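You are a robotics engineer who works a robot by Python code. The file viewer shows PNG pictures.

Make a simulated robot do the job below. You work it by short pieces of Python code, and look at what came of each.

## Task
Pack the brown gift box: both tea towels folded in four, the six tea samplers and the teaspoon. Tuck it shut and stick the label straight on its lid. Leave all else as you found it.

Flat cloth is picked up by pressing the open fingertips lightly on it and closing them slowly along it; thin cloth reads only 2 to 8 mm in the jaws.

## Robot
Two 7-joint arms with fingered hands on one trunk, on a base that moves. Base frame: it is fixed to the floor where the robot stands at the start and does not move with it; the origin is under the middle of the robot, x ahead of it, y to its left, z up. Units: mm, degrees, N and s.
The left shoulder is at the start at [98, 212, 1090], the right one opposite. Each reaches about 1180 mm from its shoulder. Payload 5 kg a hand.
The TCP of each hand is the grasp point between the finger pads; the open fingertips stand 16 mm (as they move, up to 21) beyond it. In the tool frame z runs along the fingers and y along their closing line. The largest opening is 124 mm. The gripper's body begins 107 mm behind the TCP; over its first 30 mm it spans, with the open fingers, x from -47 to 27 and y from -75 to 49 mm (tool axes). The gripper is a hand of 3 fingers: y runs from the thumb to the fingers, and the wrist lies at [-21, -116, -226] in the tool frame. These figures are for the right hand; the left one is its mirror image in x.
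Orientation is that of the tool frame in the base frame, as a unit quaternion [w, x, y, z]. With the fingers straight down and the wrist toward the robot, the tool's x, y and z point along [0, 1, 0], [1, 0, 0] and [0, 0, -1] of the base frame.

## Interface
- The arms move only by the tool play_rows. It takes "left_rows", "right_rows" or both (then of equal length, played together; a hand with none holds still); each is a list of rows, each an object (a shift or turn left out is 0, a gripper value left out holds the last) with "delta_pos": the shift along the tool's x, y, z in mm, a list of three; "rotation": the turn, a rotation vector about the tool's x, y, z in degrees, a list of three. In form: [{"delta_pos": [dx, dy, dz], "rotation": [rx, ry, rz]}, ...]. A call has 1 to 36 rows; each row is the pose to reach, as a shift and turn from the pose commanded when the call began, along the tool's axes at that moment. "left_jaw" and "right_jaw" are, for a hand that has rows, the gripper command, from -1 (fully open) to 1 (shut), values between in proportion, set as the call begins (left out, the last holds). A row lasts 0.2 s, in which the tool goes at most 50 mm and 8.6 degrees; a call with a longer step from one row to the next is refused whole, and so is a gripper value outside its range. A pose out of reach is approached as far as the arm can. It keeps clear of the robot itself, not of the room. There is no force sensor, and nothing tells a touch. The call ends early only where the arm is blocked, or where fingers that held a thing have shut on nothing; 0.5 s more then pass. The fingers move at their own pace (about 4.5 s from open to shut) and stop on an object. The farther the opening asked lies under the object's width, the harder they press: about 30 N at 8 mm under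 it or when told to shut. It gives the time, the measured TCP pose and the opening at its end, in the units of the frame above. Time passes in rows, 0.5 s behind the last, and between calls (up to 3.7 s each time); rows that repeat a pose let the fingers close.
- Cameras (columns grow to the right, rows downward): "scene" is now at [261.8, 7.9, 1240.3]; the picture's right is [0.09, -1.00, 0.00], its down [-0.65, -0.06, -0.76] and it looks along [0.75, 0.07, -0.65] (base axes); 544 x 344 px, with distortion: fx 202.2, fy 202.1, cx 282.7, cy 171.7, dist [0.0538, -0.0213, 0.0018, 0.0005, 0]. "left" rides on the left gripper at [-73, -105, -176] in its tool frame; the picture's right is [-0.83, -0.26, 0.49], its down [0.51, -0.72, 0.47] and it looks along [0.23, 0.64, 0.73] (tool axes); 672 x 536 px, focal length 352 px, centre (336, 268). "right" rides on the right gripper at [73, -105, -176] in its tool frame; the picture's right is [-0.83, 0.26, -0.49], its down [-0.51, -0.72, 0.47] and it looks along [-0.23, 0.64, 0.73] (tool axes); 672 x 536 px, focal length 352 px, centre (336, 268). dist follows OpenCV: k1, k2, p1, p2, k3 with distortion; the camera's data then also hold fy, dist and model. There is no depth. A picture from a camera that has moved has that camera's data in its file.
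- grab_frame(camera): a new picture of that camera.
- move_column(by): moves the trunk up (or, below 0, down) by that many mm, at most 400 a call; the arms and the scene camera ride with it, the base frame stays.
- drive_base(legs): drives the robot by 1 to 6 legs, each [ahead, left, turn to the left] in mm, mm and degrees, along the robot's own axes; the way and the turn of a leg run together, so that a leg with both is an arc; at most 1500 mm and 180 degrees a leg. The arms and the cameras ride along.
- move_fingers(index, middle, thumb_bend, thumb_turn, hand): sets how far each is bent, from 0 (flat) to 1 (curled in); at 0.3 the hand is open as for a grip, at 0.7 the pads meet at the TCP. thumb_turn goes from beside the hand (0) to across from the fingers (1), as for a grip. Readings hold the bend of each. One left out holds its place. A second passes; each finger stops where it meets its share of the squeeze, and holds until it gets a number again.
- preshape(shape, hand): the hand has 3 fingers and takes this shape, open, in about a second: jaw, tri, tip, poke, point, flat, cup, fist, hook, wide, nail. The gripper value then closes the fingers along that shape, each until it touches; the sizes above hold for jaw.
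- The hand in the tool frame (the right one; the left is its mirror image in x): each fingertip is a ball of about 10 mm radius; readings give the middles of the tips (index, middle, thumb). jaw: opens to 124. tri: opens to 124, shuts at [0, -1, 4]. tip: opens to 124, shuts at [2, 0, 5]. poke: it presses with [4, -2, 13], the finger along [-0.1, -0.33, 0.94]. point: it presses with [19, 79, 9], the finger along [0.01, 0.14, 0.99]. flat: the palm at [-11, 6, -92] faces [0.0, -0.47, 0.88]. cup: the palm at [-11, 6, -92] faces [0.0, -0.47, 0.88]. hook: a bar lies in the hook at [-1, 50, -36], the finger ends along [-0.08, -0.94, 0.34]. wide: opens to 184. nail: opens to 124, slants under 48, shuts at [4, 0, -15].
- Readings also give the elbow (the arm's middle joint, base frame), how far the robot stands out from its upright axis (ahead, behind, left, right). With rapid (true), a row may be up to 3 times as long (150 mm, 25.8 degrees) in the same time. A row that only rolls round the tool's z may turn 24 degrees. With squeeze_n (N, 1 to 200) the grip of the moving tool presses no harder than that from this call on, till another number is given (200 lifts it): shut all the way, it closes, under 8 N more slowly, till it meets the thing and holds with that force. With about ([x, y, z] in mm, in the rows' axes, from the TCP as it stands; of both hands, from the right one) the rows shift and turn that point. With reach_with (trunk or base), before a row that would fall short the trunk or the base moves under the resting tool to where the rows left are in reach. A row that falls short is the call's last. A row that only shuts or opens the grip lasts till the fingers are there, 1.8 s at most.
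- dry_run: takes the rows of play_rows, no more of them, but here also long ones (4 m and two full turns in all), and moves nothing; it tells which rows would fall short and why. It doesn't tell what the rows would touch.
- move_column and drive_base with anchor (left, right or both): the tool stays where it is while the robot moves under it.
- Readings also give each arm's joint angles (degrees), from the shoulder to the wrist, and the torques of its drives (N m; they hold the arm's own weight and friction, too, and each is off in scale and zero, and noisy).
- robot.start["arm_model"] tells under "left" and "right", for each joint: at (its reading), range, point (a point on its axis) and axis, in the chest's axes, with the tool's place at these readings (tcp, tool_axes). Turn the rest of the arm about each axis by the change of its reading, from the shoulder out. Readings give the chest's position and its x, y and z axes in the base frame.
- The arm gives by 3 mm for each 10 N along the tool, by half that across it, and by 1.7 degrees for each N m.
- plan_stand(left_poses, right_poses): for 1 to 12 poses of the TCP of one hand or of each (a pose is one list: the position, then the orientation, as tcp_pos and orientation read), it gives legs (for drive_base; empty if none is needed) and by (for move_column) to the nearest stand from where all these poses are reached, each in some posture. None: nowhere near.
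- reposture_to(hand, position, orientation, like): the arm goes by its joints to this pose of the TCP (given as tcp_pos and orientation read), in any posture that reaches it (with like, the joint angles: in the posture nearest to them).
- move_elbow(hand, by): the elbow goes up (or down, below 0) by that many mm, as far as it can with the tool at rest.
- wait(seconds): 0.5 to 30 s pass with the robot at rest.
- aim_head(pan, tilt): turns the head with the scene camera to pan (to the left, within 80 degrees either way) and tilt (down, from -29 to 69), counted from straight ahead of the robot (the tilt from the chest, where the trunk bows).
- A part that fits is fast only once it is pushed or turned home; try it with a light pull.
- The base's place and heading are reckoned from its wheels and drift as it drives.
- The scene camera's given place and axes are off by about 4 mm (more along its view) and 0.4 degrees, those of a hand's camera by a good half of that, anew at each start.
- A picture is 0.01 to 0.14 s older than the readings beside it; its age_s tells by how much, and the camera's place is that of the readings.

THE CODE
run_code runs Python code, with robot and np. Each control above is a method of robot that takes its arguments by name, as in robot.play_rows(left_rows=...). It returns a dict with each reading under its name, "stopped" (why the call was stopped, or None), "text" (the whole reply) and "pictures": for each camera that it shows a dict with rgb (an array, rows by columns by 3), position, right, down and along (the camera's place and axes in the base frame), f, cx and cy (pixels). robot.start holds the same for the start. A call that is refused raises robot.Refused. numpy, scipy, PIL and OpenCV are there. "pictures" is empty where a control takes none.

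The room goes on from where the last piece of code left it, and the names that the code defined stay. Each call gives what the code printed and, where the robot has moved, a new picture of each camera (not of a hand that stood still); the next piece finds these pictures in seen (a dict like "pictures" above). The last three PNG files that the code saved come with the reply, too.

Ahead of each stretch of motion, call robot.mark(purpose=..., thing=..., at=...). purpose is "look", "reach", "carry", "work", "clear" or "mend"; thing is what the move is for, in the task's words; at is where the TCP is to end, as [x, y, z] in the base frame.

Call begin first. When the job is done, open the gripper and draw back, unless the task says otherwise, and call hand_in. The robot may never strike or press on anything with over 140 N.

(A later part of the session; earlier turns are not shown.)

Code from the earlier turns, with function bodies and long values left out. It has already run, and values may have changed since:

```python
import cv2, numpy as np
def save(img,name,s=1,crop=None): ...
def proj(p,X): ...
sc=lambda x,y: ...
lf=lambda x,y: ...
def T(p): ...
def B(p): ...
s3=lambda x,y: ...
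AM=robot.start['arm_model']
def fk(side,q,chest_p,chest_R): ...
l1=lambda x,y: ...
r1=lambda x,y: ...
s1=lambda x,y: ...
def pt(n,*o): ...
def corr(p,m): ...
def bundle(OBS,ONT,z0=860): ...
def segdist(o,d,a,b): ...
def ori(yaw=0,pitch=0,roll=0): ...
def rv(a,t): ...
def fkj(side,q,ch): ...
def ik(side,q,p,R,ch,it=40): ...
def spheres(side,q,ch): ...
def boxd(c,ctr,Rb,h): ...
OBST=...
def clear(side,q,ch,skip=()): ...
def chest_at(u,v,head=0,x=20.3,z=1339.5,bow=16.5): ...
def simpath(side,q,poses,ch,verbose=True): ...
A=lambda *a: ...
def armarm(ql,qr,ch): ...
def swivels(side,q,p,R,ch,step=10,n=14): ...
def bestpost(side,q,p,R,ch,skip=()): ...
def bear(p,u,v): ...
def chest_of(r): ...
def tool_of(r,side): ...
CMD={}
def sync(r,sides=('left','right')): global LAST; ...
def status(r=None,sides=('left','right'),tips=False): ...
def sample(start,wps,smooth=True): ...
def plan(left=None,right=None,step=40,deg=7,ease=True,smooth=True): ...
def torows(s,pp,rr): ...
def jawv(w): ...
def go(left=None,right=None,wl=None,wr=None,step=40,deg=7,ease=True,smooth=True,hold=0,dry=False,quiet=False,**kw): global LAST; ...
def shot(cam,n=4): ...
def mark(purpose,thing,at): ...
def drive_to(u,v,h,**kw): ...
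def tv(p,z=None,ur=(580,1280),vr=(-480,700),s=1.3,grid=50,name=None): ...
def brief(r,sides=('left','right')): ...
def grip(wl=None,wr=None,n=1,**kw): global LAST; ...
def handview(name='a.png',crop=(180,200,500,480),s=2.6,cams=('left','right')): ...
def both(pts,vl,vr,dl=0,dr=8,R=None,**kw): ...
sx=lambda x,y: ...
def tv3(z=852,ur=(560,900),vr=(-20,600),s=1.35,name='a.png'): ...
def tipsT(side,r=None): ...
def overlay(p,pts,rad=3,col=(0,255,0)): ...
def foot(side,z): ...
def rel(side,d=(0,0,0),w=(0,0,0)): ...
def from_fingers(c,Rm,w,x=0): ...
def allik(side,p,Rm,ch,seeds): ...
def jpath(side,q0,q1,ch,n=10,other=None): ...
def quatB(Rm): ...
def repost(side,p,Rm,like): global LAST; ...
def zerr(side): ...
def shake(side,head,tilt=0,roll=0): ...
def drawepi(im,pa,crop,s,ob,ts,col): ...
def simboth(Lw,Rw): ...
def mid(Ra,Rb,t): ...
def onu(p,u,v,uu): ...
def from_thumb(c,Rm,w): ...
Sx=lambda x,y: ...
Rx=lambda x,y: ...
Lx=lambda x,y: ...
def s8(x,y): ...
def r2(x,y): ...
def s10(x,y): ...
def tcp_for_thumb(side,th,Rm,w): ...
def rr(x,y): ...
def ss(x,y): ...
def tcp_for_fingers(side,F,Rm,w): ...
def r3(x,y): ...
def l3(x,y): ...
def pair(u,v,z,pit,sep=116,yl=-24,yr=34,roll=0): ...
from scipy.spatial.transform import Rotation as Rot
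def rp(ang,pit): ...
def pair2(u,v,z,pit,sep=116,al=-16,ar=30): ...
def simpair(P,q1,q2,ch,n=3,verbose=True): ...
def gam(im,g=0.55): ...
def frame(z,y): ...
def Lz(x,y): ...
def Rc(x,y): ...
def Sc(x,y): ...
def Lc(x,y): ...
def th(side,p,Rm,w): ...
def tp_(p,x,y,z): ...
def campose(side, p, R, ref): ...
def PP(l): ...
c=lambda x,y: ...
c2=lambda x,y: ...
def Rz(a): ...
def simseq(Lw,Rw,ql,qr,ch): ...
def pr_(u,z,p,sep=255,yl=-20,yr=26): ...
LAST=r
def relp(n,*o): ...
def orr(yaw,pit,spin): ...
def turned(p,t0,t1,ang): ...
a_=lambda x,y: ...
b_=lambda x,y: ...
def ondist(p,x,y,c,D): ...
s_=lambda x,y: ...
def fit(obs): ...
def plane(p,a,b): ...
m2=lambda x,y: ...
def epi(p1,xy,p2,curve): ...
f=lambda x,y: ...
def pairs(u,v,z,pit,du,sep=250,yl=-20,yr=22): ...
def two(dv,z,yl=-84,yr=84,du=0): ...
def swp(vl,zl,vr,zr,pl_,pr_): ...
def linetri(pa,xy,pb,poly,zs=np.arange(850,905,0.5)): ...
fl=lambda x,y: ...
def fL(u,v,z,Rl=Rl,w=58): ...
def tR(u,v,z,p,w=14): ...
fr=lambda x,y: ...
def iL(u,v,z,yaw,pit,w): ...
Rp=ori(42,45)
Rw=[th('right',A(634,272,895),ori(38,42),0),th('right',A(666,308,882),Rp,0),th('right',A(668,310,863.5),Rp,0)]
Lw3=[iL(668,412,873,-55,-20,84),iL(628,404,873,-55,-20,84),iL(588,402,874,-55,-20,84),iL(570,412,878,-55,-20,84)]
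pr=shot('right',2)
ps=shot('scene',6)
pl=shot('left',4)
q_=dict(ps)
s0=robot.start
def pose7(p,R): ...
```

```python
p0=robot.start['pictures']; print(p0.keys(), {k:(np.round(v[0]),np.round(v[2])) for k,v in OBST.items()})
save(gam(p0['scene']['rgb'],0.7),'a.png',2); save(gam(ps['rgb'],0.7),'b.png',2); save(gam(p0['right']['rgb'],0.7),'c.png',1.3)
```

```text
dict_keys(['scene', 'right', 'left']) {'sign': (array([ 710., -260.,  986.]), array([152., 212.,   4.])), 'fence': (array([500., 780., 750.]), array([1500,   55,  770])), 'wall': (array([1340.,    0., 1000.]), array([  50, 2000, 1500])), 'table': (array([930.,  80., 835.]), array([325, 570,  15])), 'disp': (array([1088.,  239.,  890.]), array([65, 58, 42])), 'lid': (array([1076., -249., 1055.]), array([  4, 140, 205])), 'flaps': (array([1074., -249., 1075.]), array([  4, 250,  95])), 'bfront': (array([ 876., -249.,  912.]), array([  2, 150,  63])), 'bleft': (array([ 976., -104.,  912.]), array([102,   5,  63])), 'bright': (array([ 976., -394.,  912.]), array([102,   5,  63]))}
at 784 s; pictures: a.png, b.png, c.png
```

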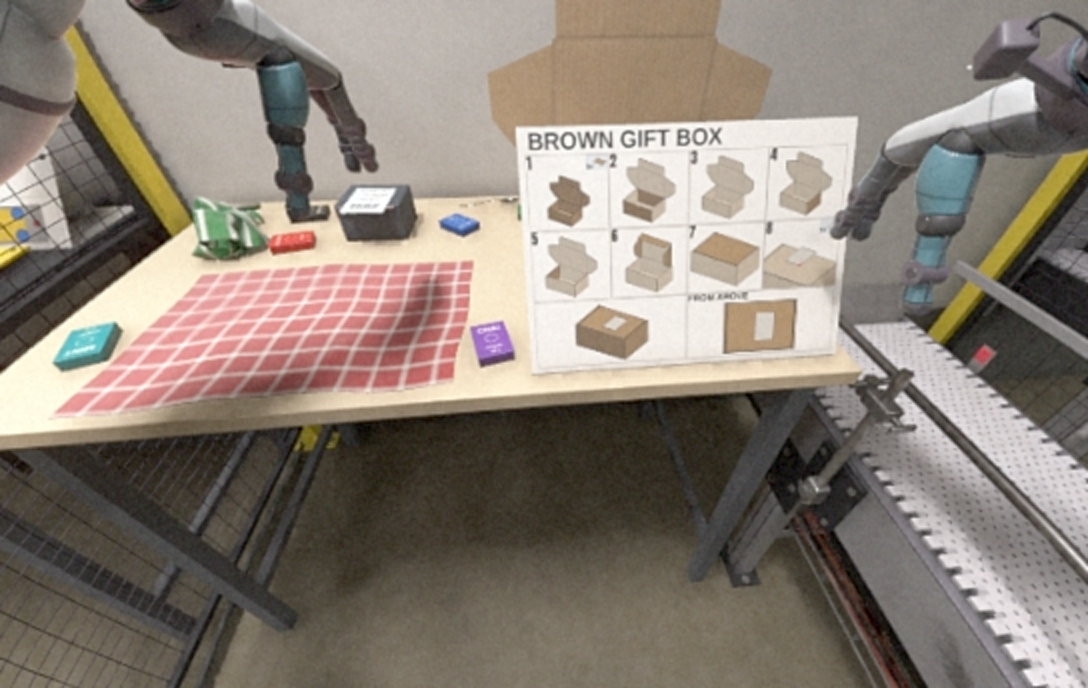

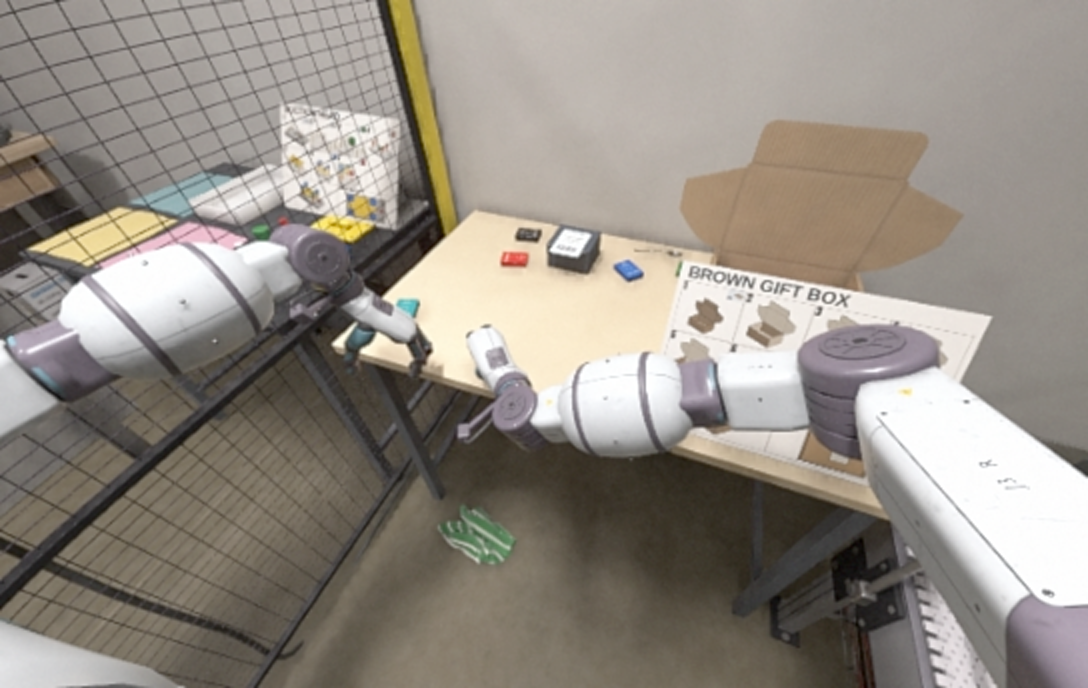

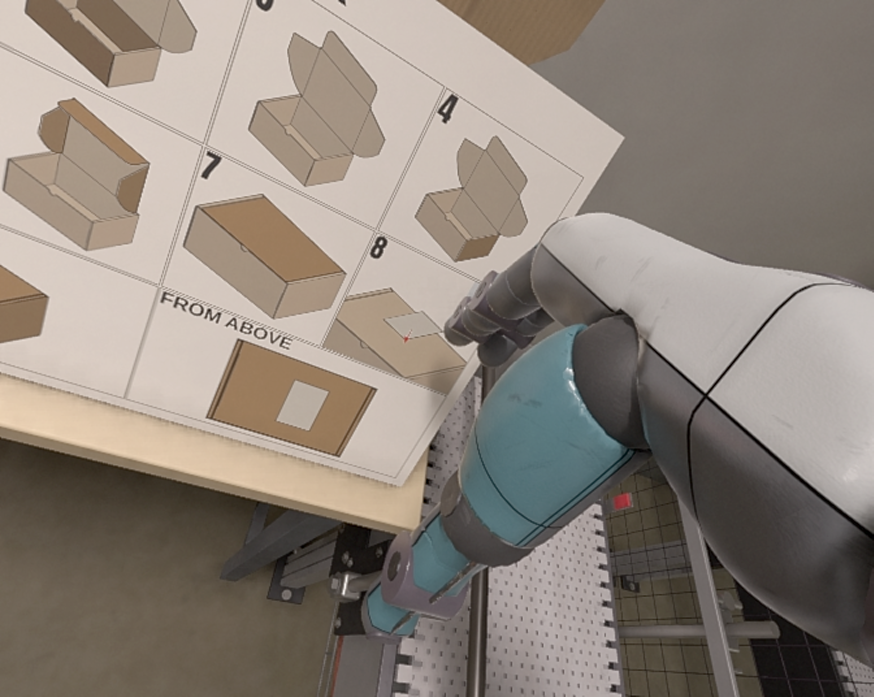

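```python
OBST['conv']=(A(300,-760,420),np.eye(3),A(1000,230,420)); OBST['legL']=(A(648,617,415),np.eye(3),A(18,18,415)); OBST['floor']=(A(0,0,-50),np.eye(3),A(3000,3000,50))
bx,by=T([33.2,-71.4,0])[:2]
def chz(z): 
    t=(1341-z)/239.4; return chest_at(bx,by,9,20.3+61.7*t,z,16.3+19.7*t)
def headc(ch): return ch[0]+ch[1]@np.array([20,0,215])
def headgap(side,q,ch): return round(min(np.linalg.norm(c-headc(ch))-rr-115 for c,rr,n in spheres(side,q,ch)))
qL=np.array(LAST['left_joint angles']); qR=np.array(LAST['right_joint angles']); ch=chest_of(LAST)
print(chz(1341)[0],ch[0])
for tgt in [(600,-20,1000,35,45),(600,-100,1030,25,50),(560,-200,1000,20,55),(640,-100,1080,25,50)]:
    P=PP([tgt]); q=simpath('right',qR,P,ch,verbose=False); print(tgt)
    for z in (1341,1250,1150,1060,980):
        c_=chz(z); q,e=ik('right',q,P[0][0],P[0][1],c_); pts=fkj('right',q,c_)[2]
        print('  ',z,round(e),np.round(q).astype(int),np.round(pts[3]),headgap('right',q,c_),clear('right',q,c_))
```

```text
[  38.3  -73.4 1341. ] [  38.1  -76.1 1340.8]
(600, -20, 1000, 35, 45)
   1341 0 [  97   51 -122  134  -35  -65  111] [ 461. -576. 1263.] 217 {'sign': (133, 'knuckle'), 'table': (170, 'thumb'), 'conv': (285, 'fore')}
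   1250 11 [ 112   54 -118  142  -25  -64  105] [ 472. -592. 1214.] 207 {'sign': (122, 'knuckle'), 'table': (161, 'thumb'), 'conv': (262, 'fore')}
   1150 66 [ 143   53 -125  142  -10  -54  111] [ 487. -587. 1233.] 182 {'sign': (75, 'knuckle'), 'table': (143, 'thumb'), 'bfront': (236, 'knuckle')}
   1060 89 [ 169   53 -125  142   18  -45  103] [ 466. -588. 1230.] 112 {'sign': (61, 'knuckle'), 'table': (151, 'thumb'), 'bfront': (222, 'knuckle')}
   980 79 [169  57 -97 142  47 -55  80] [ 480. -605. 1120.] 22 {'sign': (86, 'knuckle'), 'conv': (164, 'upper'), 'table': (180, 'thumb')}
(600, -100, 1030, 25, 50)
   1341 0 [  96   59 -122  139  -41  -73  111] [ 413. -628. 1266.] 226 {'sign': (155, 'knuckle'), 'table': (194, 'thumb'), 'conv': (267, 'fore')}
   1250 67 [ 113   61 -125  139  -40  -66  115] [ 427. -637. 1218.] 216 {'sign': (95, 'knuckle'), 'table': (139, 'thumb'), 'conv': (221, 'fore')}
   1150 122 [ 147   67 -131  139  -21  -45  116] [ 406. -663. 1210.] 205 {'sign': (47, 'knuckle'), 'table': (151, 'thumb'), 'bfront': (198, 'knuckle')}
   1060 143 [ 169   67 -120  139   33  -41   84] [ 398. -666. 1168.] 149 {'sign': (40, 'knuckle'), 'table': (183, 'thumb'), 'bfront': (191, 'knuckle')}
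   980 121 [169  66 -89 139  59 -60  69] [ 432. -653. 1090.] 64 {'sign': (90, 'knuckle'), 'conv': (142, 'upper'), 'table': (231, 'thumb')}
(560, -200, 1000, 20, 55)
   1341 0 [  90   70 -130  140  -60  -76  119] [ 332. -687. 1260.] 238 {'sign': (179, 'knuckle'), 'table': (186, 'thumb'), 'conv': (205, 'fore')}
   1250 70 [ 107   75 -135  140  -66  -70  126] [ 325. -704. 1200.] 234 {'table': (120, 'thumb'), 'sign': (125, 'knuckle'), 'conv': (135, 'fore')}
   1150 136 [ 133   89 -137  140  -72  -46  138] [ 247. -739. 1120.] 240 {'table': (70, 'thumb'), 'sign': (72, 'knuckle'), 'conv': (79, 'fore')}
   1060 172 [130 100 -93 140 -24  -9 114] [ 186. -748. 1045.] 245 {'sign': (60, 'knuckle'), 'conv': (120, 'elbow'), 'table': (127, 'thumb')}
   980 169 [ 74 128 -15 140  -1  -4 130] [ 133. -660. 1235.] 175 {'sign': (106, 'knuckle'), 'conv': (193, 'upper'), 'table': (218, 'thumb')}
(640, -100, 1080, 25, 50)
   1341 0 [ 102   61 -119  139  -32  -67  110] [ 409. -637. 1297.] 223 {'sign': (146, 'knuckle'), 'table': (228, 'thumb'), 'bfront': (297, 'knuckle')}
   1250 30 [ 121   64 -118  143  -21  -63  107] [ 414. -649. 1254.] 213 {'sign': (118, 'knuckle'), 'table': (213, 'thumb'), 'bfront': (270, 'knuckle')}
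   1150 68 [ 158   64 -129  143    1  -52  106] [ 404. -652. 1261.] 196 {'sign': (91, 'knuckle'), 'table': (228, 'thumb'), 'bfront': (246, 'knuckle')}
   1060 72 [ 169   66 -111  143   32  -53   86] [ 402. -661. 1178.] 104 {'sign': (94, 'knuckle'), 'conv': (220, 'upper'), 'table': (240, 'thumb')}
   980 51 [169  66 -87 143  49 -63  76] [ 428. -656. 1089.] 46 {'sign': (120, 'knuckle'), 'conv': (140, 'upper'), 'table': (249, 'thumb')}
at 784 s; pictures: none, as the robot has not moved
```

```python
Rw=PP([(640,260,915,42,42),(540,170,900,42,36),(480,100,780,42,26),(470,70,660,42,18)])
Lw=PP([(505,450,860,-45,-14),(470,435,780,-34,-8),(450,425,680,-22,-2),(445,420,590,-12,0)])
q1,q2=simpair(list(zip(Lw,Rw)),qL,qR,ch,n=3)
for z in (1341,1250,1150,1060,980):
    c_=chz(z); dz=A(0,0,z-1341)
    q1,e1=ik('left',q1,Lw[-1][0]+dz,Lw[-1][1],c_); q2,e2=ik('right',q2,Rw[-1][0]+dz,Rw[-1][1],c_)
    print(z,round(e1),np.round(q1).astype(int),np.round(fkj('left',q1,c_)[2][3]),clear('left',q1,c_))
    print('    ',round(e2),np.round(q2).astype(int),np.round(fkj('right',q2,c_)[2][3]),clear('right',q2,c_),armarm(q1,q2,c_),headgap('right',q2,c_))
for p in [(560,450,18,-12,0),(545,555,18,-12,0),(640,480,18,0,10),(490,360,18,-60,0),(545,555,18,60,0)]:
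    P=PP([p]); q=simpath('left',q1,P,c_,verbose=False); print(p,np.round(fkj('left',q,c_)[0]),np.round(q),clear('left',q,c_,('floor',)))
```

```text
[572. 355. 888.] err 0 gap 102 L [ 47  73 -47 103  84 -59 -33] R [  91   16 -115  103  -23  -61  111] {'fence': (44, 'lelbow'), 'table': (42, 'rthumb')}
[505. 302. 840.] err 0 gap 175 L [ 36  75 -49 105  79 -40 -22] R [  90   24 -119  120  -22  -70  107] {'fence': (42, 'lelbow'), 'table': (64, 'lknuckle')}
[465. 262. 730.] err 0 gap 251 L [ 27  71 -50 100  62 -23  -4] R [  83   26 -126  119  -24  -68  108] {'fence': (46, 'lelbow')}
[458. 245. 625.] err 0 gap 277 L [ 18  61 -43  92  43 -19  13] R [  77   25 -129  108  -24  -61  111] {'fence': (68, 'lelbow')}
1341 0 [ 17  61 -43  92  42 -19  14] [ -10.  544. 1081.] {'fence': (96, 'elbow'), 'table': (166, 'knuckle'), 'legL': (208, 'knuckle')}
     0 [  77   25 -129  108  -24  -61  111] [ 493. -394. 1101.] {'table': (119, 'knuckle'), 'sign': (148, 'fore'), 'conv': (209, 'elbow')} (277, 'cam', 'knuckle') 212
1250 0 [ 19  61 -39  95  40 -19  15] [ -8. 547. 991.] {'fence': (93, 'elbow'), 'legL': (208, 'knuckle'), 'table': (228, 'palm')}
     0 [  83   26 -128  110  -25  -63  109] [ 504. -401.  994.] {'table': (86, 'fore'), 'sign': (93, 'elbow'), 'conv': (116, 'elbow')} (277, 'cam', 'knuckle') 206
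1150 0 [ 22  61 -34  97  37 -19  16] [ -7. 550. 892.] {'fence': (90, 'elbow'), 'legL': (208, 'knuckle'), 'table': (285, 'fore')}
     0 [  88   27 -126  112  -27  -64  107] [ 514. -409.  876.] {'table': (10, 'elbow'), 'sign': (32, 'elbow'), 'conv': (41, 'elbow')} (277, 'cam', 'knuckle') 201
1060 0 [ 24  62 -30 100  35 -19  16] [ -5. 551. 804.] {'fence': (89, 'elbow'), 'legL': (208, 'knuckle'), 'table': (344, 'fore')}
     0 [  93   28 -125  114  -28  -66  104] [ 522. -415.  770.] {'table': (12, 'elbow'), 'conv': (30, 'elbow'), 'sign': (53, 'elbow')} (277, 'cam', 'knuckle') 196
980 0 [ 27  61 -27 101  34 -19  17] [ -3. 552. 726.] {'fence': (88, 'elbow'), 'legL': (208, 'knuckle'), 'floor': (282, 'knuckle')}
     0 [  97   29 -123  115  -29  -67  102] [ 527. -421.  676.] {'conv': (24, 'elbow'), 'table': (79, 'elbow'), 'sign': (123, 'elbow')} (277, 'cam', 'knuckle') 191
(560, 450, 18, -12, 0) [560. 450.  18.] [  78.   42. -100.   48.   63.   12.   16.] {'legL': (122, 'palm'), 'fence': (150, 'fore'), 'table': (303, 'elbow')}
(545, 555, 18, -12, 0) [545. 555.  18.] [  82.   37. -120.   28.   53.   28.   44.] {'legL': (42, 'knuckle'), 'fence': (77, 'fore'), 'table': (285, 'elbow')}
(640, 480, 18, 0, 10) [640. 480.  18.] [ 72.  33. -78.  31.  47.  17.  26.] {'legL': (75, 'palm'), 'fence': (169, 'fore'), 'table': (323, 'elbow')}
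(490, 360, 18, -60, 0) [490. 360.  18.] [  94.   36. -139.   52.   45.   31.   18.] {'legL': (170, 'fore'), 'fence': (175, 'fore'), 'table': (213, 'elbow')}
(545, 555, 18, 60, 0) [545. 555.  18.] [ 51.  12.  15.  50. -23. -30.  55.] {'legL': (47, 'knuckle'), 'fence': (114, 'knuckle'), 'table': (413, 'upper')}
at 784 s; pictures: none, as the robot has not moved
```

```python
for tgt in [(450,-90,760,20,45),(470,-40,800,25,55)]:
    P=PP([tgt])
    for seed in ([10,25,-10,100,0,-10,0],[20,35,-30,100,30,-20,20],[0,15,0,100,-30,10,0]):
        q,e=ik('right',seed,P[0][0],P[0][1],ch,100); print(tgt,round(e),np.round(q).astype(int),np.round(fkj('right',q,ch)[2][3]))
        for z in (1150,980):
            c_=chz(z); q,e=ik('right',q,P[0][0]+A(0,0,z-1341),P[0][1],c_,100); print('     ',z,round(e),np.round(q).astype(int),np.round(fkj('right',q,c_)[2][3]),clear('right',q,c_))
```

```text
(450, -90, 760, 20, 45) 0 [-22   3 -11 120  -5   1   0] [-174. -343.  940.]
      1150 0 [-13   3 -11 122  -5   4   0] [-167. -341.  774.] {'conv': (104, 'elbow'), 'table': (227, 'knuckle'), 'sign': (270, 'knuckle')}
      980 0 [ -4   3 -11 124  -6   8  -1] [-159. -339.  631.] {'conv': (106, 'elbow'), 'table': (362, 'knuckle'), 'floor': (400, 'thumb')}
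(450, -90, 760, 20, 45) 0 [-22   3 -11 120 -15   1  10] [-174. -342.  940.]
      1150 0 [-13   3 -10 122 -15   4  10] [-169. -336.  775.] {'conv': (109, 'elbow'), 'table': (227, 'knuckle'), 'sign': (270, 'knuckle')}
      980 0 [ -4   2 -10 124 -16   8   9] [-162. -330.  632.] {'conv': (115, 'elbow'), 'table': (362, 'knuckle'), 'floor': (400, 'thumb')}
(450, -90, 760, 20, 45) 0 [-22   3 -11 120 -18   1  13] [-174. -341.  940.]
      1150 0 [-13   2 -10 122 -18   4  13] [-169. -334.  775.] {'conv': (111, 'elbow'), 'table': (227, 'knuckle'), 'sign': (270, 'knuckle')}
      980 0 [ -4   2 -10 124 -19   8  12] [-163. -327.  632.] {'conv': (118, 'elbow'), 'table': (362, 'knuckle'), 'floor': (400, 'thumb')}
(470, -40, 800, 25, 55) 0 [-18   5 -15 118  -4   9  -1] [-141. -353.  921.]
      1150 0 [ -8   6 -15 120  -4  12  -1] [-135. -352.  753.] {'conv': (93, 'elbow'), 'table': (199, 'knuckle'), 'sign': (242, 'knuckle')}
      980 0 [  1   6 -16 122  -5  15  -2] [-129. -352.  606.] {'conv': (93, 'elbow'), 'table': (329, 'knuckle'), 'sign': (373, 'knuckle')}
(470, -40, 800, 25, 55) 0 [-18   4 -15 118 -11   9   6] [-144. -345.  922.]
      1150 0 [ -8   4 -15 120 -12  12   6] [-140. -343.  754.] {'conv': (102, 'elbow'), 'table': (199, 'knuckle'), 'sign': (242, 'knuckle')}
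      980 0 [  0   4 -14 122 -13  15   5] [-134. -340.  608.] {'conv': (105, 'elbow'), 'table': (329, 'knuckle'), 'sign': (373, 'knuckle')}
(470, -40, 800, 25, 55) 0 [-18   3 -14 118 -18   9  13] [-147. -338.  922.]
      1150 0 [ -9   3 -14 120 -19  12  12] [-143. -333.  755.] {'conv': (112, 'elbow'), 'table': (199, 'knuckle'), 'sign': (242, 'knuckle')}
      980 0 [  0   2 -13 122 -20  16  11] [-138. -328.  609.] {'conv': (117, 'elbow'), 'table': (329, 'knuckle'), 'sign': (373, 'knuckle')}
at 784 s; pictures: none, as the robot has not moved
```

```python
Rw=PP([(650,275,910,42,43),(590,200,925,40,43),(535,110,920,36,44),(500,40,900,32,46)])
Lw=PP([(505,450,860,-45,-14),(470,435,780,-34,-8),(450,425,680,-22,-2),(445,420,590,-12,0)])
q1,q2=simpair(list(zip(Lw,Rw)),qL,qR,ch,n=3)
mark('mend','green tea towel',Lw[-1][0])
r=go(left=Lw,right=Rw,wl=50,wr=40,step=36,deg=7)
P=PP([(480,-70,790,22,50)])[0]
qt,e=ik('right',[-12,16,-20,115,0,5,0],P[0],P[1],ch,100); print(np.round(qt),e)
jpath('right',LAST['right_joint angles'],qt,chest_of(LAST),6)
pl=shot('left',3); save(gam(pl['rgb'],0.6),'l.png',1.5)
```

```text
[578. 362. 885.] err 0 gap 99 L [ 47  73 -47 103  84 -59 -33] R [  90   14 -114  100  -25  -60  112] {'fence': (44, 'lelbow'), 'table': (39, 'rthumb')}
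[530. 318. 852.] err 0 gap 166 L [ 36  75 -49 105  79 -40 -22] R [  90   22 -117  115  -27  -69  109] {'fence': (42, 'lelbow'), 'table': (64, 'lknuckle')}
[492. 268. 800.] err 0 gap 254 L [ 27  71 -50 100  62 -23  -4] R [  86   29 -121  126  -34  -79  108] {'fence': (46, 'lelbow')}
[472. 230. 745.] err 0 gap 321 L [ 18  61 -43  92  43 -19  13] R [  82   35 -125  130  -44  -86  109] {'fence': (68, 'lelbow')}
t 787.1 stopped None base [33.2, -71.4, 20.5] chest [  38.2  -76.  1340.7]
left tcp [443.2 420.2 590.2] err [-1.8  0.2  0.2] [0.1 0.3 0.1] w 49.8 elb [ -11.4  541.2 1081.1] q [ 17.  61. -42.  92.  43. -20.  12.] {'fence': (99, 'elbow'), 'legL': (209, 'knuckle'), 'sign': (493, 'cam')}
right tcp [498.8  39.5 899.2] err [-1.2 -0.5 -0.8] [-0.1  0.1  0. ] w 41.0 elb [ 489.9 -470.2 1147. ] q [  82.   35. -126.  130.  -44.  -86.  109.] {'sign': (180, 'knuckle'), 'conv': (227, 'elbow'), 'bfront': (341, 'elbow')}
[-18.   4. -12. 119.  -1.   2.  -3.] 0.0010796458364255553
0.0 [498.  40. 899.] [ 490. -470. 1146.] {'table': (157, 'knuckle'), 'sign': (180, 'knuckle'), 'conv': (227, 'elbow')} (359, 'cam', 'cam')
0.2 [425. 147. 884.] [ 439. -436. 1042.] {'conv': (138, 'elbow'), 'table': (169, 'elbow'), 'sign': (173, 'elbow')} (263, 'cam', 'knuckle')
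0.3 [384. 223. 905.] [ 355. -409.  955.] {'conv': (82, 'elbow'), 'table': (186, 'elbow'), 'sign': (206, 'elbow')} (220, 'cam', 'knuckle')
0.5 [391. 253. 933.] [ 245. -387.  893.] {'conv': (67, 'elbow'), 'table': (241, 'knuckle'), 'sign': (292, 'fore')} (219, 'cam', 'thumb')
0.7 [439. 221. 932.] [ 118. -372.  865.] {'conv': (75, 'elbow'), 'table': (204, 'knuckle'), 'sign': (283, 'wrist')} (238, 'cam', 'thumb')
0.8 [487. 113. 879.] [ -16. -360.  874.] {'conv': (89, 'elbow'), 'table': (145, 'knuckle'), 'sign': (194, 'knuckle')} (297, 'cam', 'thumb')
1.0 [480. -70. 790.] [-145. -349.  923.] {'conv': (114, 'elbow'), 'table': (137, 'knuckle'), 'sign': (161, 'knuckle')} (399, 'cam', 'cam')
at 787 s; pictures: scene, right, left, l.png
```

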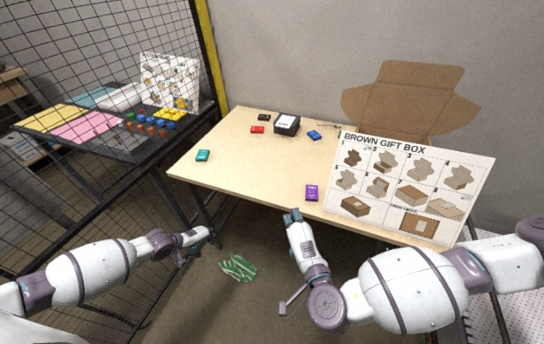

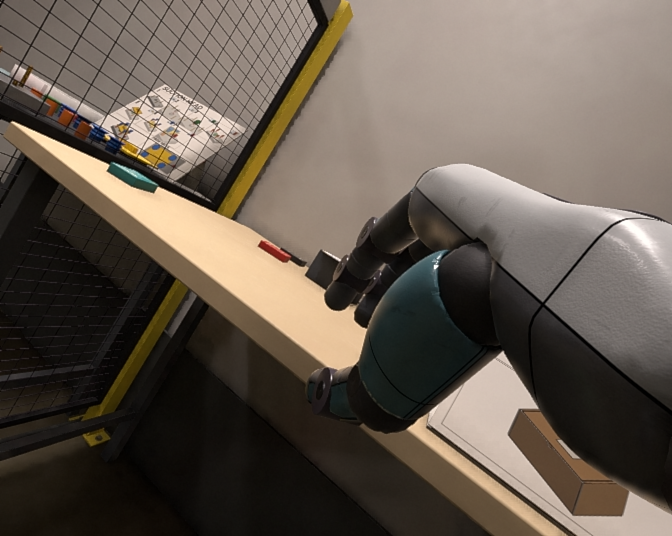

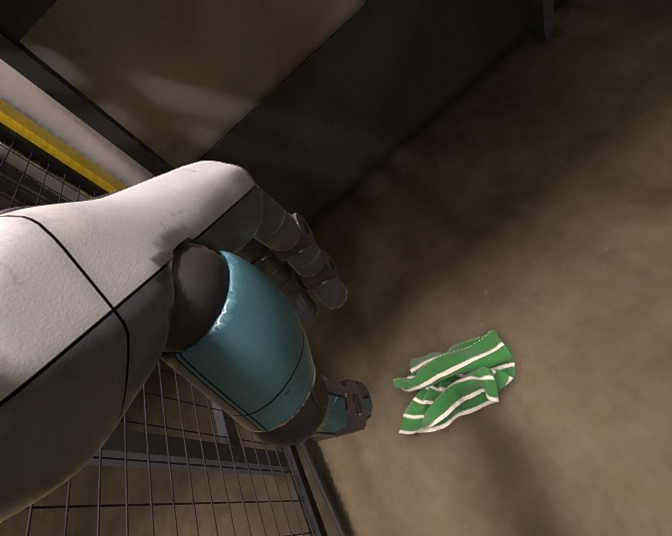

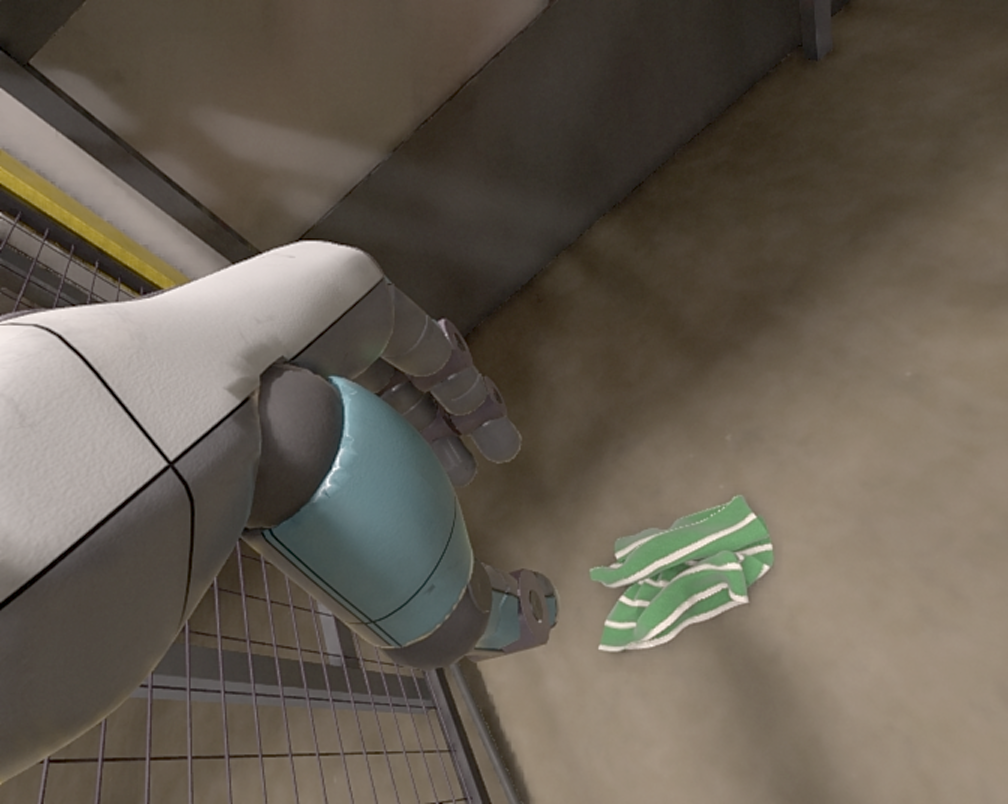

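```python
Lfloor0=pl
cands=swivels('right',qt,P[0],P[1],chest_of(LAST),step=8,n=6)
for c_ in cands: print(np.round(c_).astype(int),np.round(fkj('right',c_,chest_of(LAST))[2][3]))
```

```text
[-18   4 -12 119  -1   2  -3] [-145. -349.  923.]
[-18   4 -12 119  -7   2   3] [-145. -347.  923.]
[-19   4 -12 119 -12   2   9] [-146. -346.  923.]
[-19   4 -12 120 -18   2  14] [-147. -344.  923.]
[-19   3 -12 120 -24   2  20] [-147. -342.  923.]
[-19   3 -12 120 -30   3  25] [-148. -340.  923.]
[-19   3 -11 120 -35   3  31] [-149. -338.  923.]
[-18   4 -12 120   5   2  -8] [-144. -350.  923.]
[-18   5 -13 120  10   2 -14] [-144. -352.  922.]
[-18   5 -13 120  16   2 -19] [-143. -353.  922.]
[-18   5 -13 120  22   2 -25] [-142. -355.  922.]
[-18   5 -13 120  28   3 -30] [-141. -357.  922.]
[-18   6 -13 120  33   3 -36] [-141. -359.  922.]
at 787 s; pictures: none, as the robot has not moved
```

```python
P=PP([(490,-40,810,22,75)])[0]; ch=chest_of(LAST)
qt,e=ik('right',[-10,20,-25,112,10,25,0],P[0],P[1],ch,100)
cands=swivels('right',qt,P[0],P[1],ch,step=8,n=5)
for c_ in cands: print(np.round(c_).astype(int),np.round(fkj('right',c_,ch)[2][3]))
```

```text
[-12   6 -18 105   7  37 -11] [ -98. -356.  901.]
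[-13   4 -16 105   2  37  -6] [-107. -338.  902.]
[-14   1 -13 105  -4  37  -2] [-115. -320.  903.]
[-14  -1 -11 105 -10  37   3] [-122. -301.  906.]
[-15  -4  -9 105 -15  38   7] [-128. -281.  908.]
[-15  -6  -7 105 -21  39  12] [-133. -261.  911.]
[-11   9 -20 105  13  37 -15] [ -88. -373.  900.]
[-11  11 -23 105  18  38 -20] [ -77. -391.  899.]
[ -9  14 -25 105  24  39 -24] [ -65. -408.  899.]
[ -8  16 -28 105  29  41 -29] [ -51. -425.  900.]
[ -7  19 -31 105  34  42 -33] [ -35. -442.  901.]
at 787 s; pictures: none, as the robot has not moved
```

```python
qt=np.array([-9,14,-25,105,24,39,-24.])
jpath('right',LAST['right_joint angles'],qt,ch,6)
mark('mend','green tea towel',A(445,420,230))
repost('right',P[0],P[1],qt)
r=robot.move_column(by=-360); LAST=r; sync(r); status(r); print(r['chest axes'],r['stands out'])
pl=shot('left',4); ps=shot('scene',4); save(gam(pl['rgb'],0.6),'l.png',1.5); save(gam(ps['rgb'],0.7),'s.png',2)
```

```text
0.0 [498.  40. 899.] [ 490. -470. 1146.] {'table': (157, 'knuckle'), 'sign': (180, 'knuckle'), 'conv': (227, 'elbow')} (359, 'cam', 'cam')
0.2 [426. 134. 840.] [ 443. -448. 1054.] {'conv': (145, 'elbow'), 'sign': (176, 'elbow'), 'table': (176, 'elbow')} (246, 'cam', 'knuckle')
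0.3 [365. 210. 831.] [ 371. -431.  975.] {'conv': (82, 'elbow'), 'table': (180, 'elbow'), 'sign': (199, 'elbow')} (172, 'cam', 'knuckle')
0.5 [347. 257. 857.] [ 279. -420.  916.] {'conv': (48, 'elbow'), 'table': (236, 'fore'), 'sign': (258, 'fore')} (162, 'cam', 'knuckle')
0.7 [385. 248. 886.] [ 171. -413.  881.] {'conv': (38, 'elbow'), 'table': (216, 'knuckle'), 'sign': (264, 'fore')} (191, 'cam', 'thumb')
0.8 [458. 154. 875.] [  56. -410.  874.] {'conv': (40, 'elbow'), 'table': (166, 'knuckle'), 'sign': (220, 'palm')} (257, 'cam', 'thumb')
1.0 [495. -41. 814.] [ -61. -409.  898.] {'conv': (49, 'elbow'), 'table': (147, 'knuckle'), 'sign': (171, 'knuckle')} (364, 'cam', 'cam')
Traceback (most recent call last):
  File "code382", line 4, in <module>
    repost('right',P[0],P[1],qt)
    ~~~~~~^^^^^^^^^^^^^^^^^^^^^^
  File "code40", line 12, in repost
    r=robot.reposture_to(hand=side,position=[float(x) for x in B(p)],orientation=quatB(Rm),like=[float(x) for x in like]); LAST=r
Refused: it found no way there; nothing moved
at 787 s; pictures: scene
```

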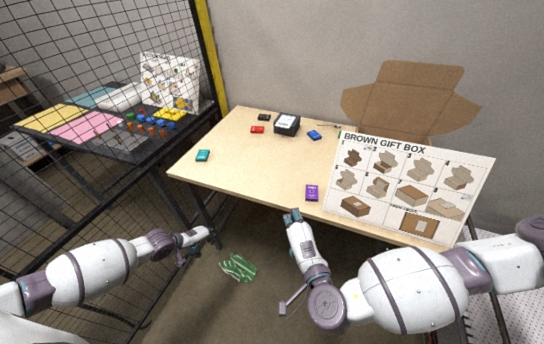

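```python
ch=chest_of(LAST); p_,R_=CMD['right']
c=swivels('right',LAST['right_joint angles'],p_,R_,ch,step=14,n=22)
for x in c: print(np.round(x).astype(int),np.round(fkj('right',x,ch)[2][3]),list(clear('right',x,ch).items())[:2])
```

```text
[  82   35 -125  130  -44  -86  109] [ 490. -470. 1147.] [('table', (157, 'knuckle')), ('sign', (179, 'knuckle'))]
[  89   30 -133  130  -41  -91  115] [ 519. -434. 1182.] [('table', (157, 'knuckle')), ('sign', (175, 'elbow'))]
[  94   25 -140  130  -38  -96  121] [ 543. -391. 1217.] [('table', (157, 'knuckle')), ('sign', (172, 'elbow'))]
[  99   19 -146  130  -34 -101  128] [ 559. -343. 1249.] [('table', (157, 'knuckle')), ('sign', (175, 'elbow'))]
[  75   39 -117  130  -46  -81  104] [ 457. -499. 1113.] [('table', (157, 'knuckle')), ('sign', (179, 'knuckle'))]
[  67   41 -108  130  -48  -76   99] [ 422. -520. 1082.] [('table', (157, 'knuckle')), ('conv', (157, 'elbow'))]
[  59   43 -100  130  -49  -71   94] [ 384. -536. 1053.] [('conv', (128, 'elbow')), ('table', (157, 'knuckle'))]
[ 50  43 -91 130 -50 -66  90] [ 346. -545. 1025.] [('conv', (100, 'elbow')), ('table', (157, 'knuckle'))]
[ 42  43 -82 130 -50 -61  85] [ 305. -549.  999.] [('conv', (74, 'elbow')), ('table', (157, 'knuckle'))]
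[ 34  41 -73 130 -50 -56  80] [ 263. -548.  974.] [('conv', (49, 'elbow')), ('table', (157, 'knuckle'))]
[ 26  39 -64 130 -49 -50  75] [ 218. -541.  951.] [('conv', (26, 'elbow')), ('table', (157, 'knuckle'))]
[ 19  36 -56 130 -48 -45  69] [ 172. -527.  931.] [('conv', (6, 'elbow')), ('table', (157, 'knuckle'))]
[ 13  32 -49 130 -45 -40  61] [ 126. -508.  913.] [('conv', (-8, 'elbow')), ('table', (157, 'knuckle'))]
[  8  27 -43 130 -41 -35  53] [  83. -483.  900.] [('conv', (-9, 'elbow')), ('table', (157, 'knuckle'))]
[  3  23 -38 130 -36 -31  44] [  45. -455.  890.] [('conv', (5, 'elbow')), ('table', (157, 'knuckle'))]
[  0  18 -33 130 -30 -28  34] [  13. -427.  885.] [('conv', (27, 'elbow')), ('table', (157, 'knuckle'))]
[ -3  14 -30 130 -23 -26  24] [ -14. -400.  882.] [('conv', (52, 'elbow')), ('table', (157, 'knuckle'))]
[ -5  10 -27 130 -15 -24  14] [ -36. -373.  882.] [('conv', (77, 'elbow')), ('table', (157, 'knuckle'))]
[ -7   7 -25 130  -7 -23   3] [ -55. -347.  883.] [('conv', (103, 'elbow')), ('table', (157, 'knuckle'))]
[ -8   3 -22 130   1 -23  -7] [ -72. -321.  886.] [('conv', (129, 'elbow')), ('table', (157, 'knuckle'))]
[ -9   0 -20 130   9 -24 -18] [ -87. -294.  890.] [('conv', (156, 'elbow')), ('table', (157, 'knuckle'))]
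[-11  -4 -18 130  17 -25 -28] [-101. -265.  896.] [('table', (157, 'knuckle')), ('sign', (179, 'knuckle'))]
[-12  -9 -16 130  24 -26 -39] [-114. -233.  904.] [('table', (157, 'knuckle')), ('sign', (179, 'knuckle'))]
[-13 -13 -13 130  31 -29 -49] [-125. -196.  915.] [('table', (157, 'knuckle')), ('sign', (179, 'knuckle'))]
[-15 -19 -10 130  38 -32 -59] [-133. -154.  931.] [('table', (157, 'knuckle')), ('sign', (179, 'knuckle'))]
[-15 -22  -9 130  40 -34 -63] [-136. -132.  940.] [('table', (157, 'knuckle')), ('sign', (179, 'knuckle'))]
at 787 s; pictures: none, as the robot has not moved
```

```python
S0=dict(p0['scene']); R0=dict(p0['right'])
try:
    pt('clamp',(S0,815/2,487/2),(R0,345/1.3,585/1.3),(ps,860/2,592/2))
    pt('foot',(S0,743/2,578/2),(R0,288/1.3,595/1.3),(ps,787/2,638/2))
    print('belt edge',[linetri(S0,xy,R0,np.array([(425,520),(412,600),(400,690)])/1.3,zs=np.arange(400,900,2.)) for xy in [(880/2,470/2),(920/2,525/2)]])
    print('rail',[linetri(S0,xy,R0,np.array([(483,565),(480,620),(476,695)])/1.3,zs=np.arange(400,1000,2.)) for xy in [(960/2,450/2),(1000/2,490/2)]])
except Exception as e: print(e, p0['scene'].keys())
```

```text
clamp [ 596.  -533.6  557.5] [6.4, 4.1, 5.7]
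foot [ 634.4 -591.1   -0.4] [16.0, 9.9, 6.2]
belt edge [(np.float64(0.17), array([ 580.3, -596. ,  640. ])), (np.float64(0.1), array([ 492.9, -596.5,  634. ]))]
rail [(np.float64(0.29), array([ 535.7, -615.5,  758. ])), (np.float64(13.79), array([ 490.1, -651.8,  728. ]))]
at 787 s; pictures: none, as the robot has not moved
```

```python
OBST['conv']=(A(300,-800,390),np.eye(3),A(1000,220,390)); OBST['post']=(A(596,-560,650),np.eye(3),A(25,45,160))
r=robot.move_elbow(hand='right',by=-262); LAST=r; status(r,['right'])
q2=np.array(r['right_joint angles']); q1=np.array(r['left_joint angles'])
for z in (1250,1150,1060,980):
    c_=chz(z); dz=A(0,0,z-1341)
    q1,e1=ik('left',q1,CMD['left'][0]+dz,CMD['left'][1],c_); q2,e2=ik('right',q2,CMD['right'][0]+dz,CMD['right'][1],c_)
    print(z,round(e2),np.round(q2).astype(int),np.round(fkj('right',q2,c_)[2][3]),clear('right',q2,c_),armarm(q1,q2,c_),headgap('right',q2,c_))
```

```text
t 791.3 stopped None base [33.2, -71.4, 20.5] chest [  38.6  -76.3 1340.5]
right tcp [499.4  39.8 899.9] err [-0.6 -0.2 -0.1] [ 0.2 -0.1  0.2] w 41.0 elb [  31.6 -446.2  888. ] q [  2.  21. -36. 130. -34. -30.  41.] {'conv': (87, 'elbow'), 'sign': (179, 'knuckle'), 'bfront': (392, 'knuckle')}
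1250 0 [  6  21 -36 132 -35 -29  39] [  26. -441.  800.] {'conv': (55, 'elbow'), 'table': (112, 'knuckle'), 'sign': (145, 'knuckle')} (360, 'cam', 'cam') 259
1150 0 [ 10  20 -35 134 -36 -28  38] [  19. -436.  704.] {'conv': (59, 'elbow'), 'table': (112, 'knuckle'), 'sign': (156, 'knuckle')} (360, 'cam', 'cam') 258
1060 0 [ 14  19 -35 135 -38 -26  37] [  12. -431.  620.] {'conv': (64, 'elbow'), 'table': (155, 'knuckle'), 'sign': (205, 'knuckle')} (360, 'cam', 'cam') 256
980 0 [ 17  18 -34 137 -39 -25  36] [   6. -426.  547.] {'conv': (69, 'elbow'), 'table': (215, 'knuckle'), 'sign': (265, 'knuckle')} (359, 'cam', 'cam') 254
at 791 s; pictures: scene
```

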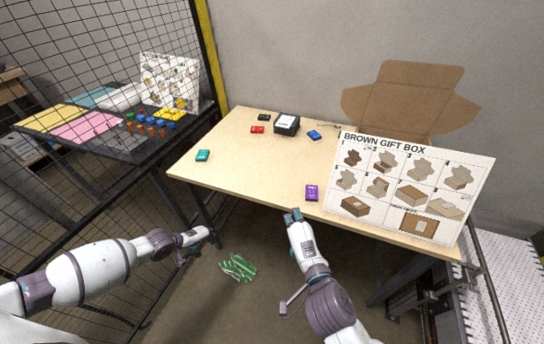

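```python
mark('mend','green tea towel',A(445,420,230))
r=robot.move_column(by=-360); LAST=r; sync(r); status(r); print(r['chest axes'],r['stands out'])
pl=shot('left',4); ps=shot('scene',4); save(gam(pl['rgb'],0.6),'l.png',1.5); save(gam(ps['rgb'],0.7),'s.png',2)
```

```text
t 796.2 stopped None base [33.2, -71.4, 20.5] chest [132.8 -60.9 978.1]
left tcp [444.6 420.6 231.1] err [0. 0. 0.] [0. 0. 0.] w 49.8 elb [ -6.  548.1 724.9] q [ 22.  61. -25. 102.  35. -20.  15.] {'fence': (91, 'elbow'), 'legL': (207, 'knuckle'), 'floor': (284, 'knuckle')}
right tcp [499.3  40.  540.1] err [0. 0. 0.] [0. 0. 0.] w 41.0 elb [   4.3 -425.3  548. ] q [ 13.  18. -34. 137. -40. -25.  36.] {'conv': (69, 'elbow'), 'sign': (265, 'knuckle'), 'post': (403, 'fore')}
[[0.6923, 0.262, -0.6723], [-0.354, 0.9352, 0.0], [0.6288, 0.238, 0.7402]] [590.0, 310.0, 720.0, 420.0]
at 796 s; pictures: scene, right, left, l.png, s.png
```

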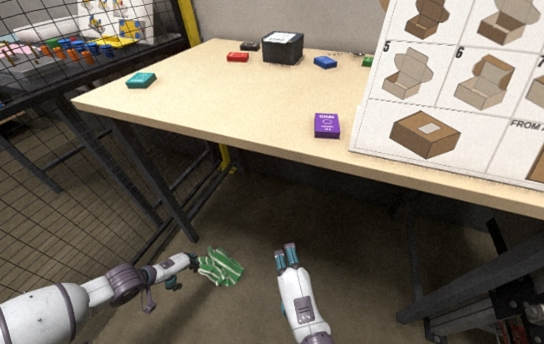

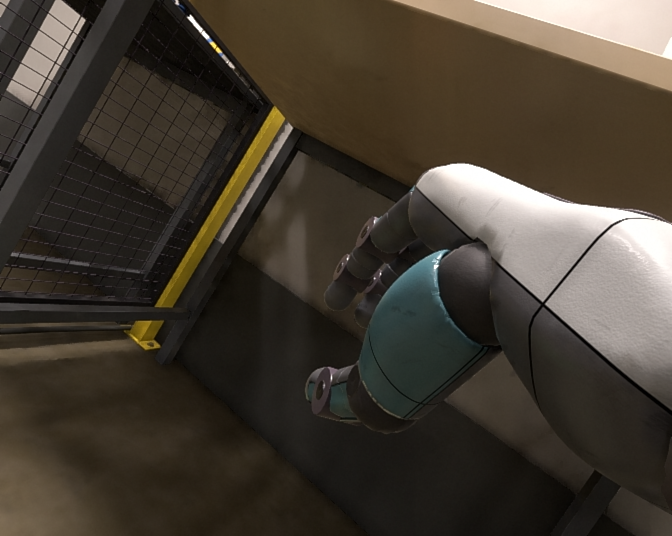

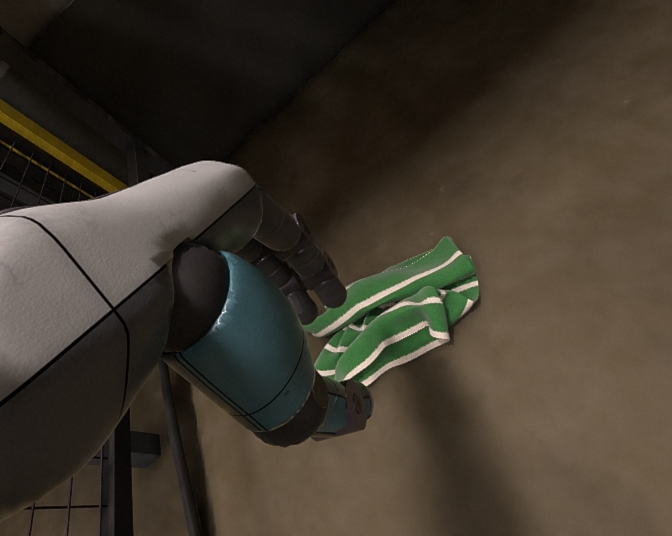

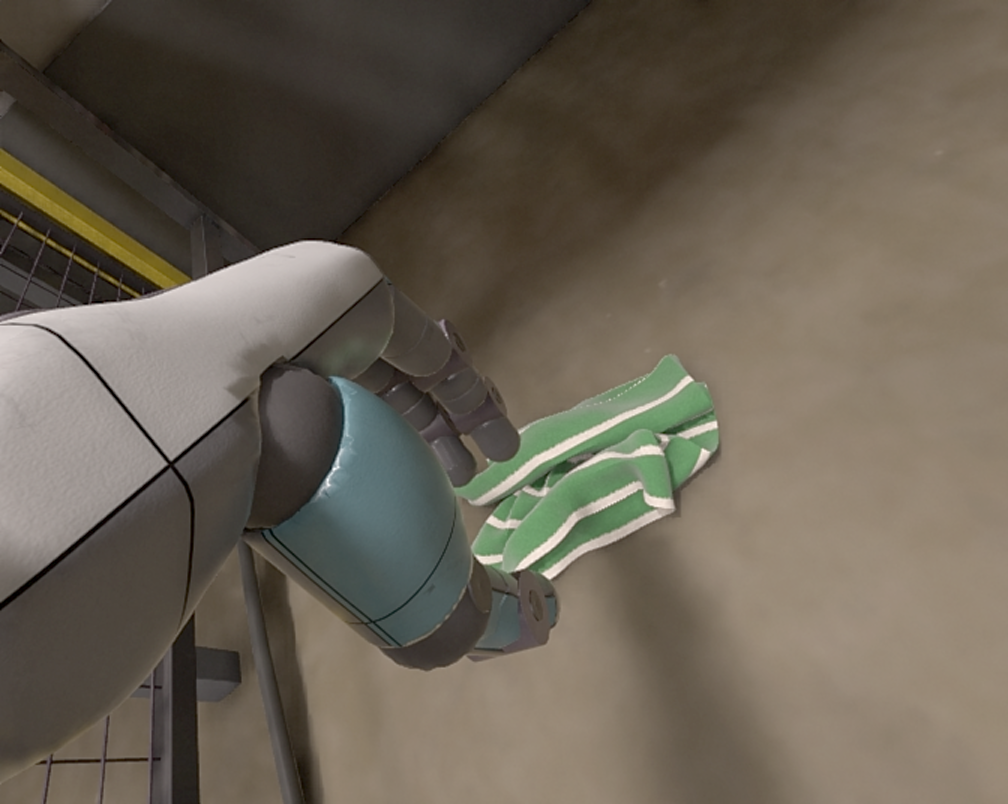

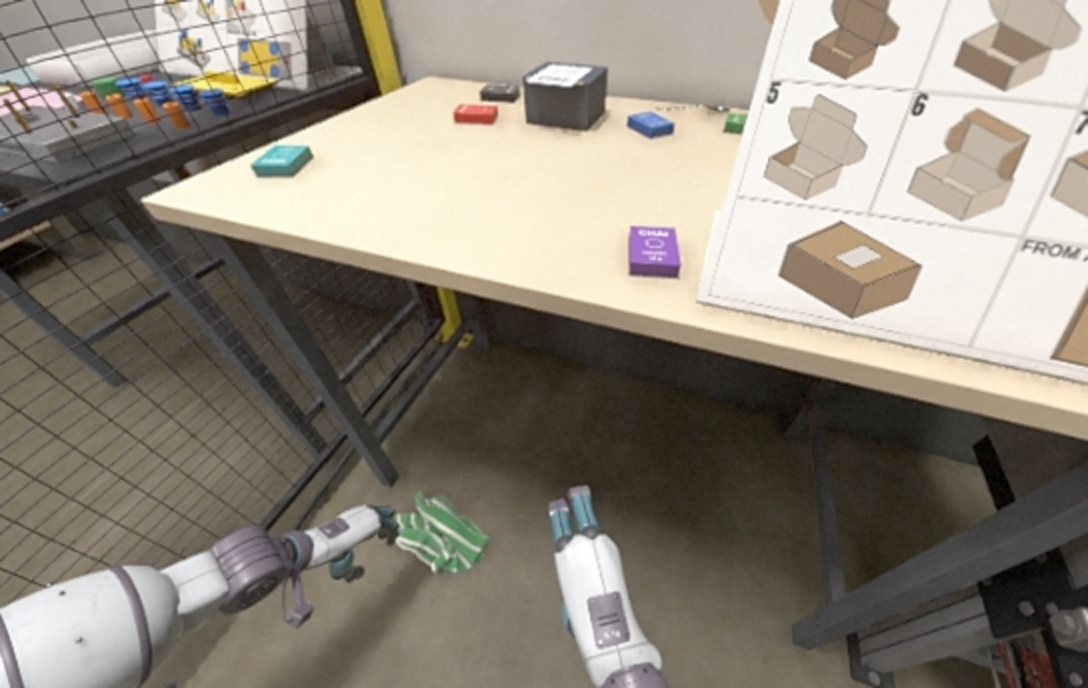

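```python
Lfloor1=pl
q1=np.array(LAST['left_joint angles']); ch=chest_of(LAST)
P=PP([(520,545,125,-15,-5)]); q=simpath('left',q1,P,ch)
r=go(left=P,step=30)
pl=shot('left',5); save(gam(pl['rgb'],0.55),'l.png',3,(290,130,672,460)); save(gam(Lfloor0['rgb'],0.55),'l0.png',7,(385,320,525,445))
```

```text
left [520. 545. 125.] err 0 q [ 58.  57. -61.  65. 108. -15. -52.] elb [146. 545. 694.] {'legL': (64, 'knuckle'), 'fence': (66, 'fore'), 'floor': (176, 'knuckle')}
t 798.3 stopped None base [33.2, -71.4, 20.5] chest [133.3 -60.8 977.7]
left tcp [520.  543.7 123.9] err [ 0.  -1.3 -1.1] [-0.4 -0.2 -0.2] w 49.8 elb [133.8 537.1 680.9] q [ 54.  56. -54.  65. 103. -17. -52.] {'legL': (66, 'knuckle'), 'fence': (70, 'fore'), 'floor': (174, 'knuckle')}
at 798 s; pictures: scene, left, l.png, l0.png
```

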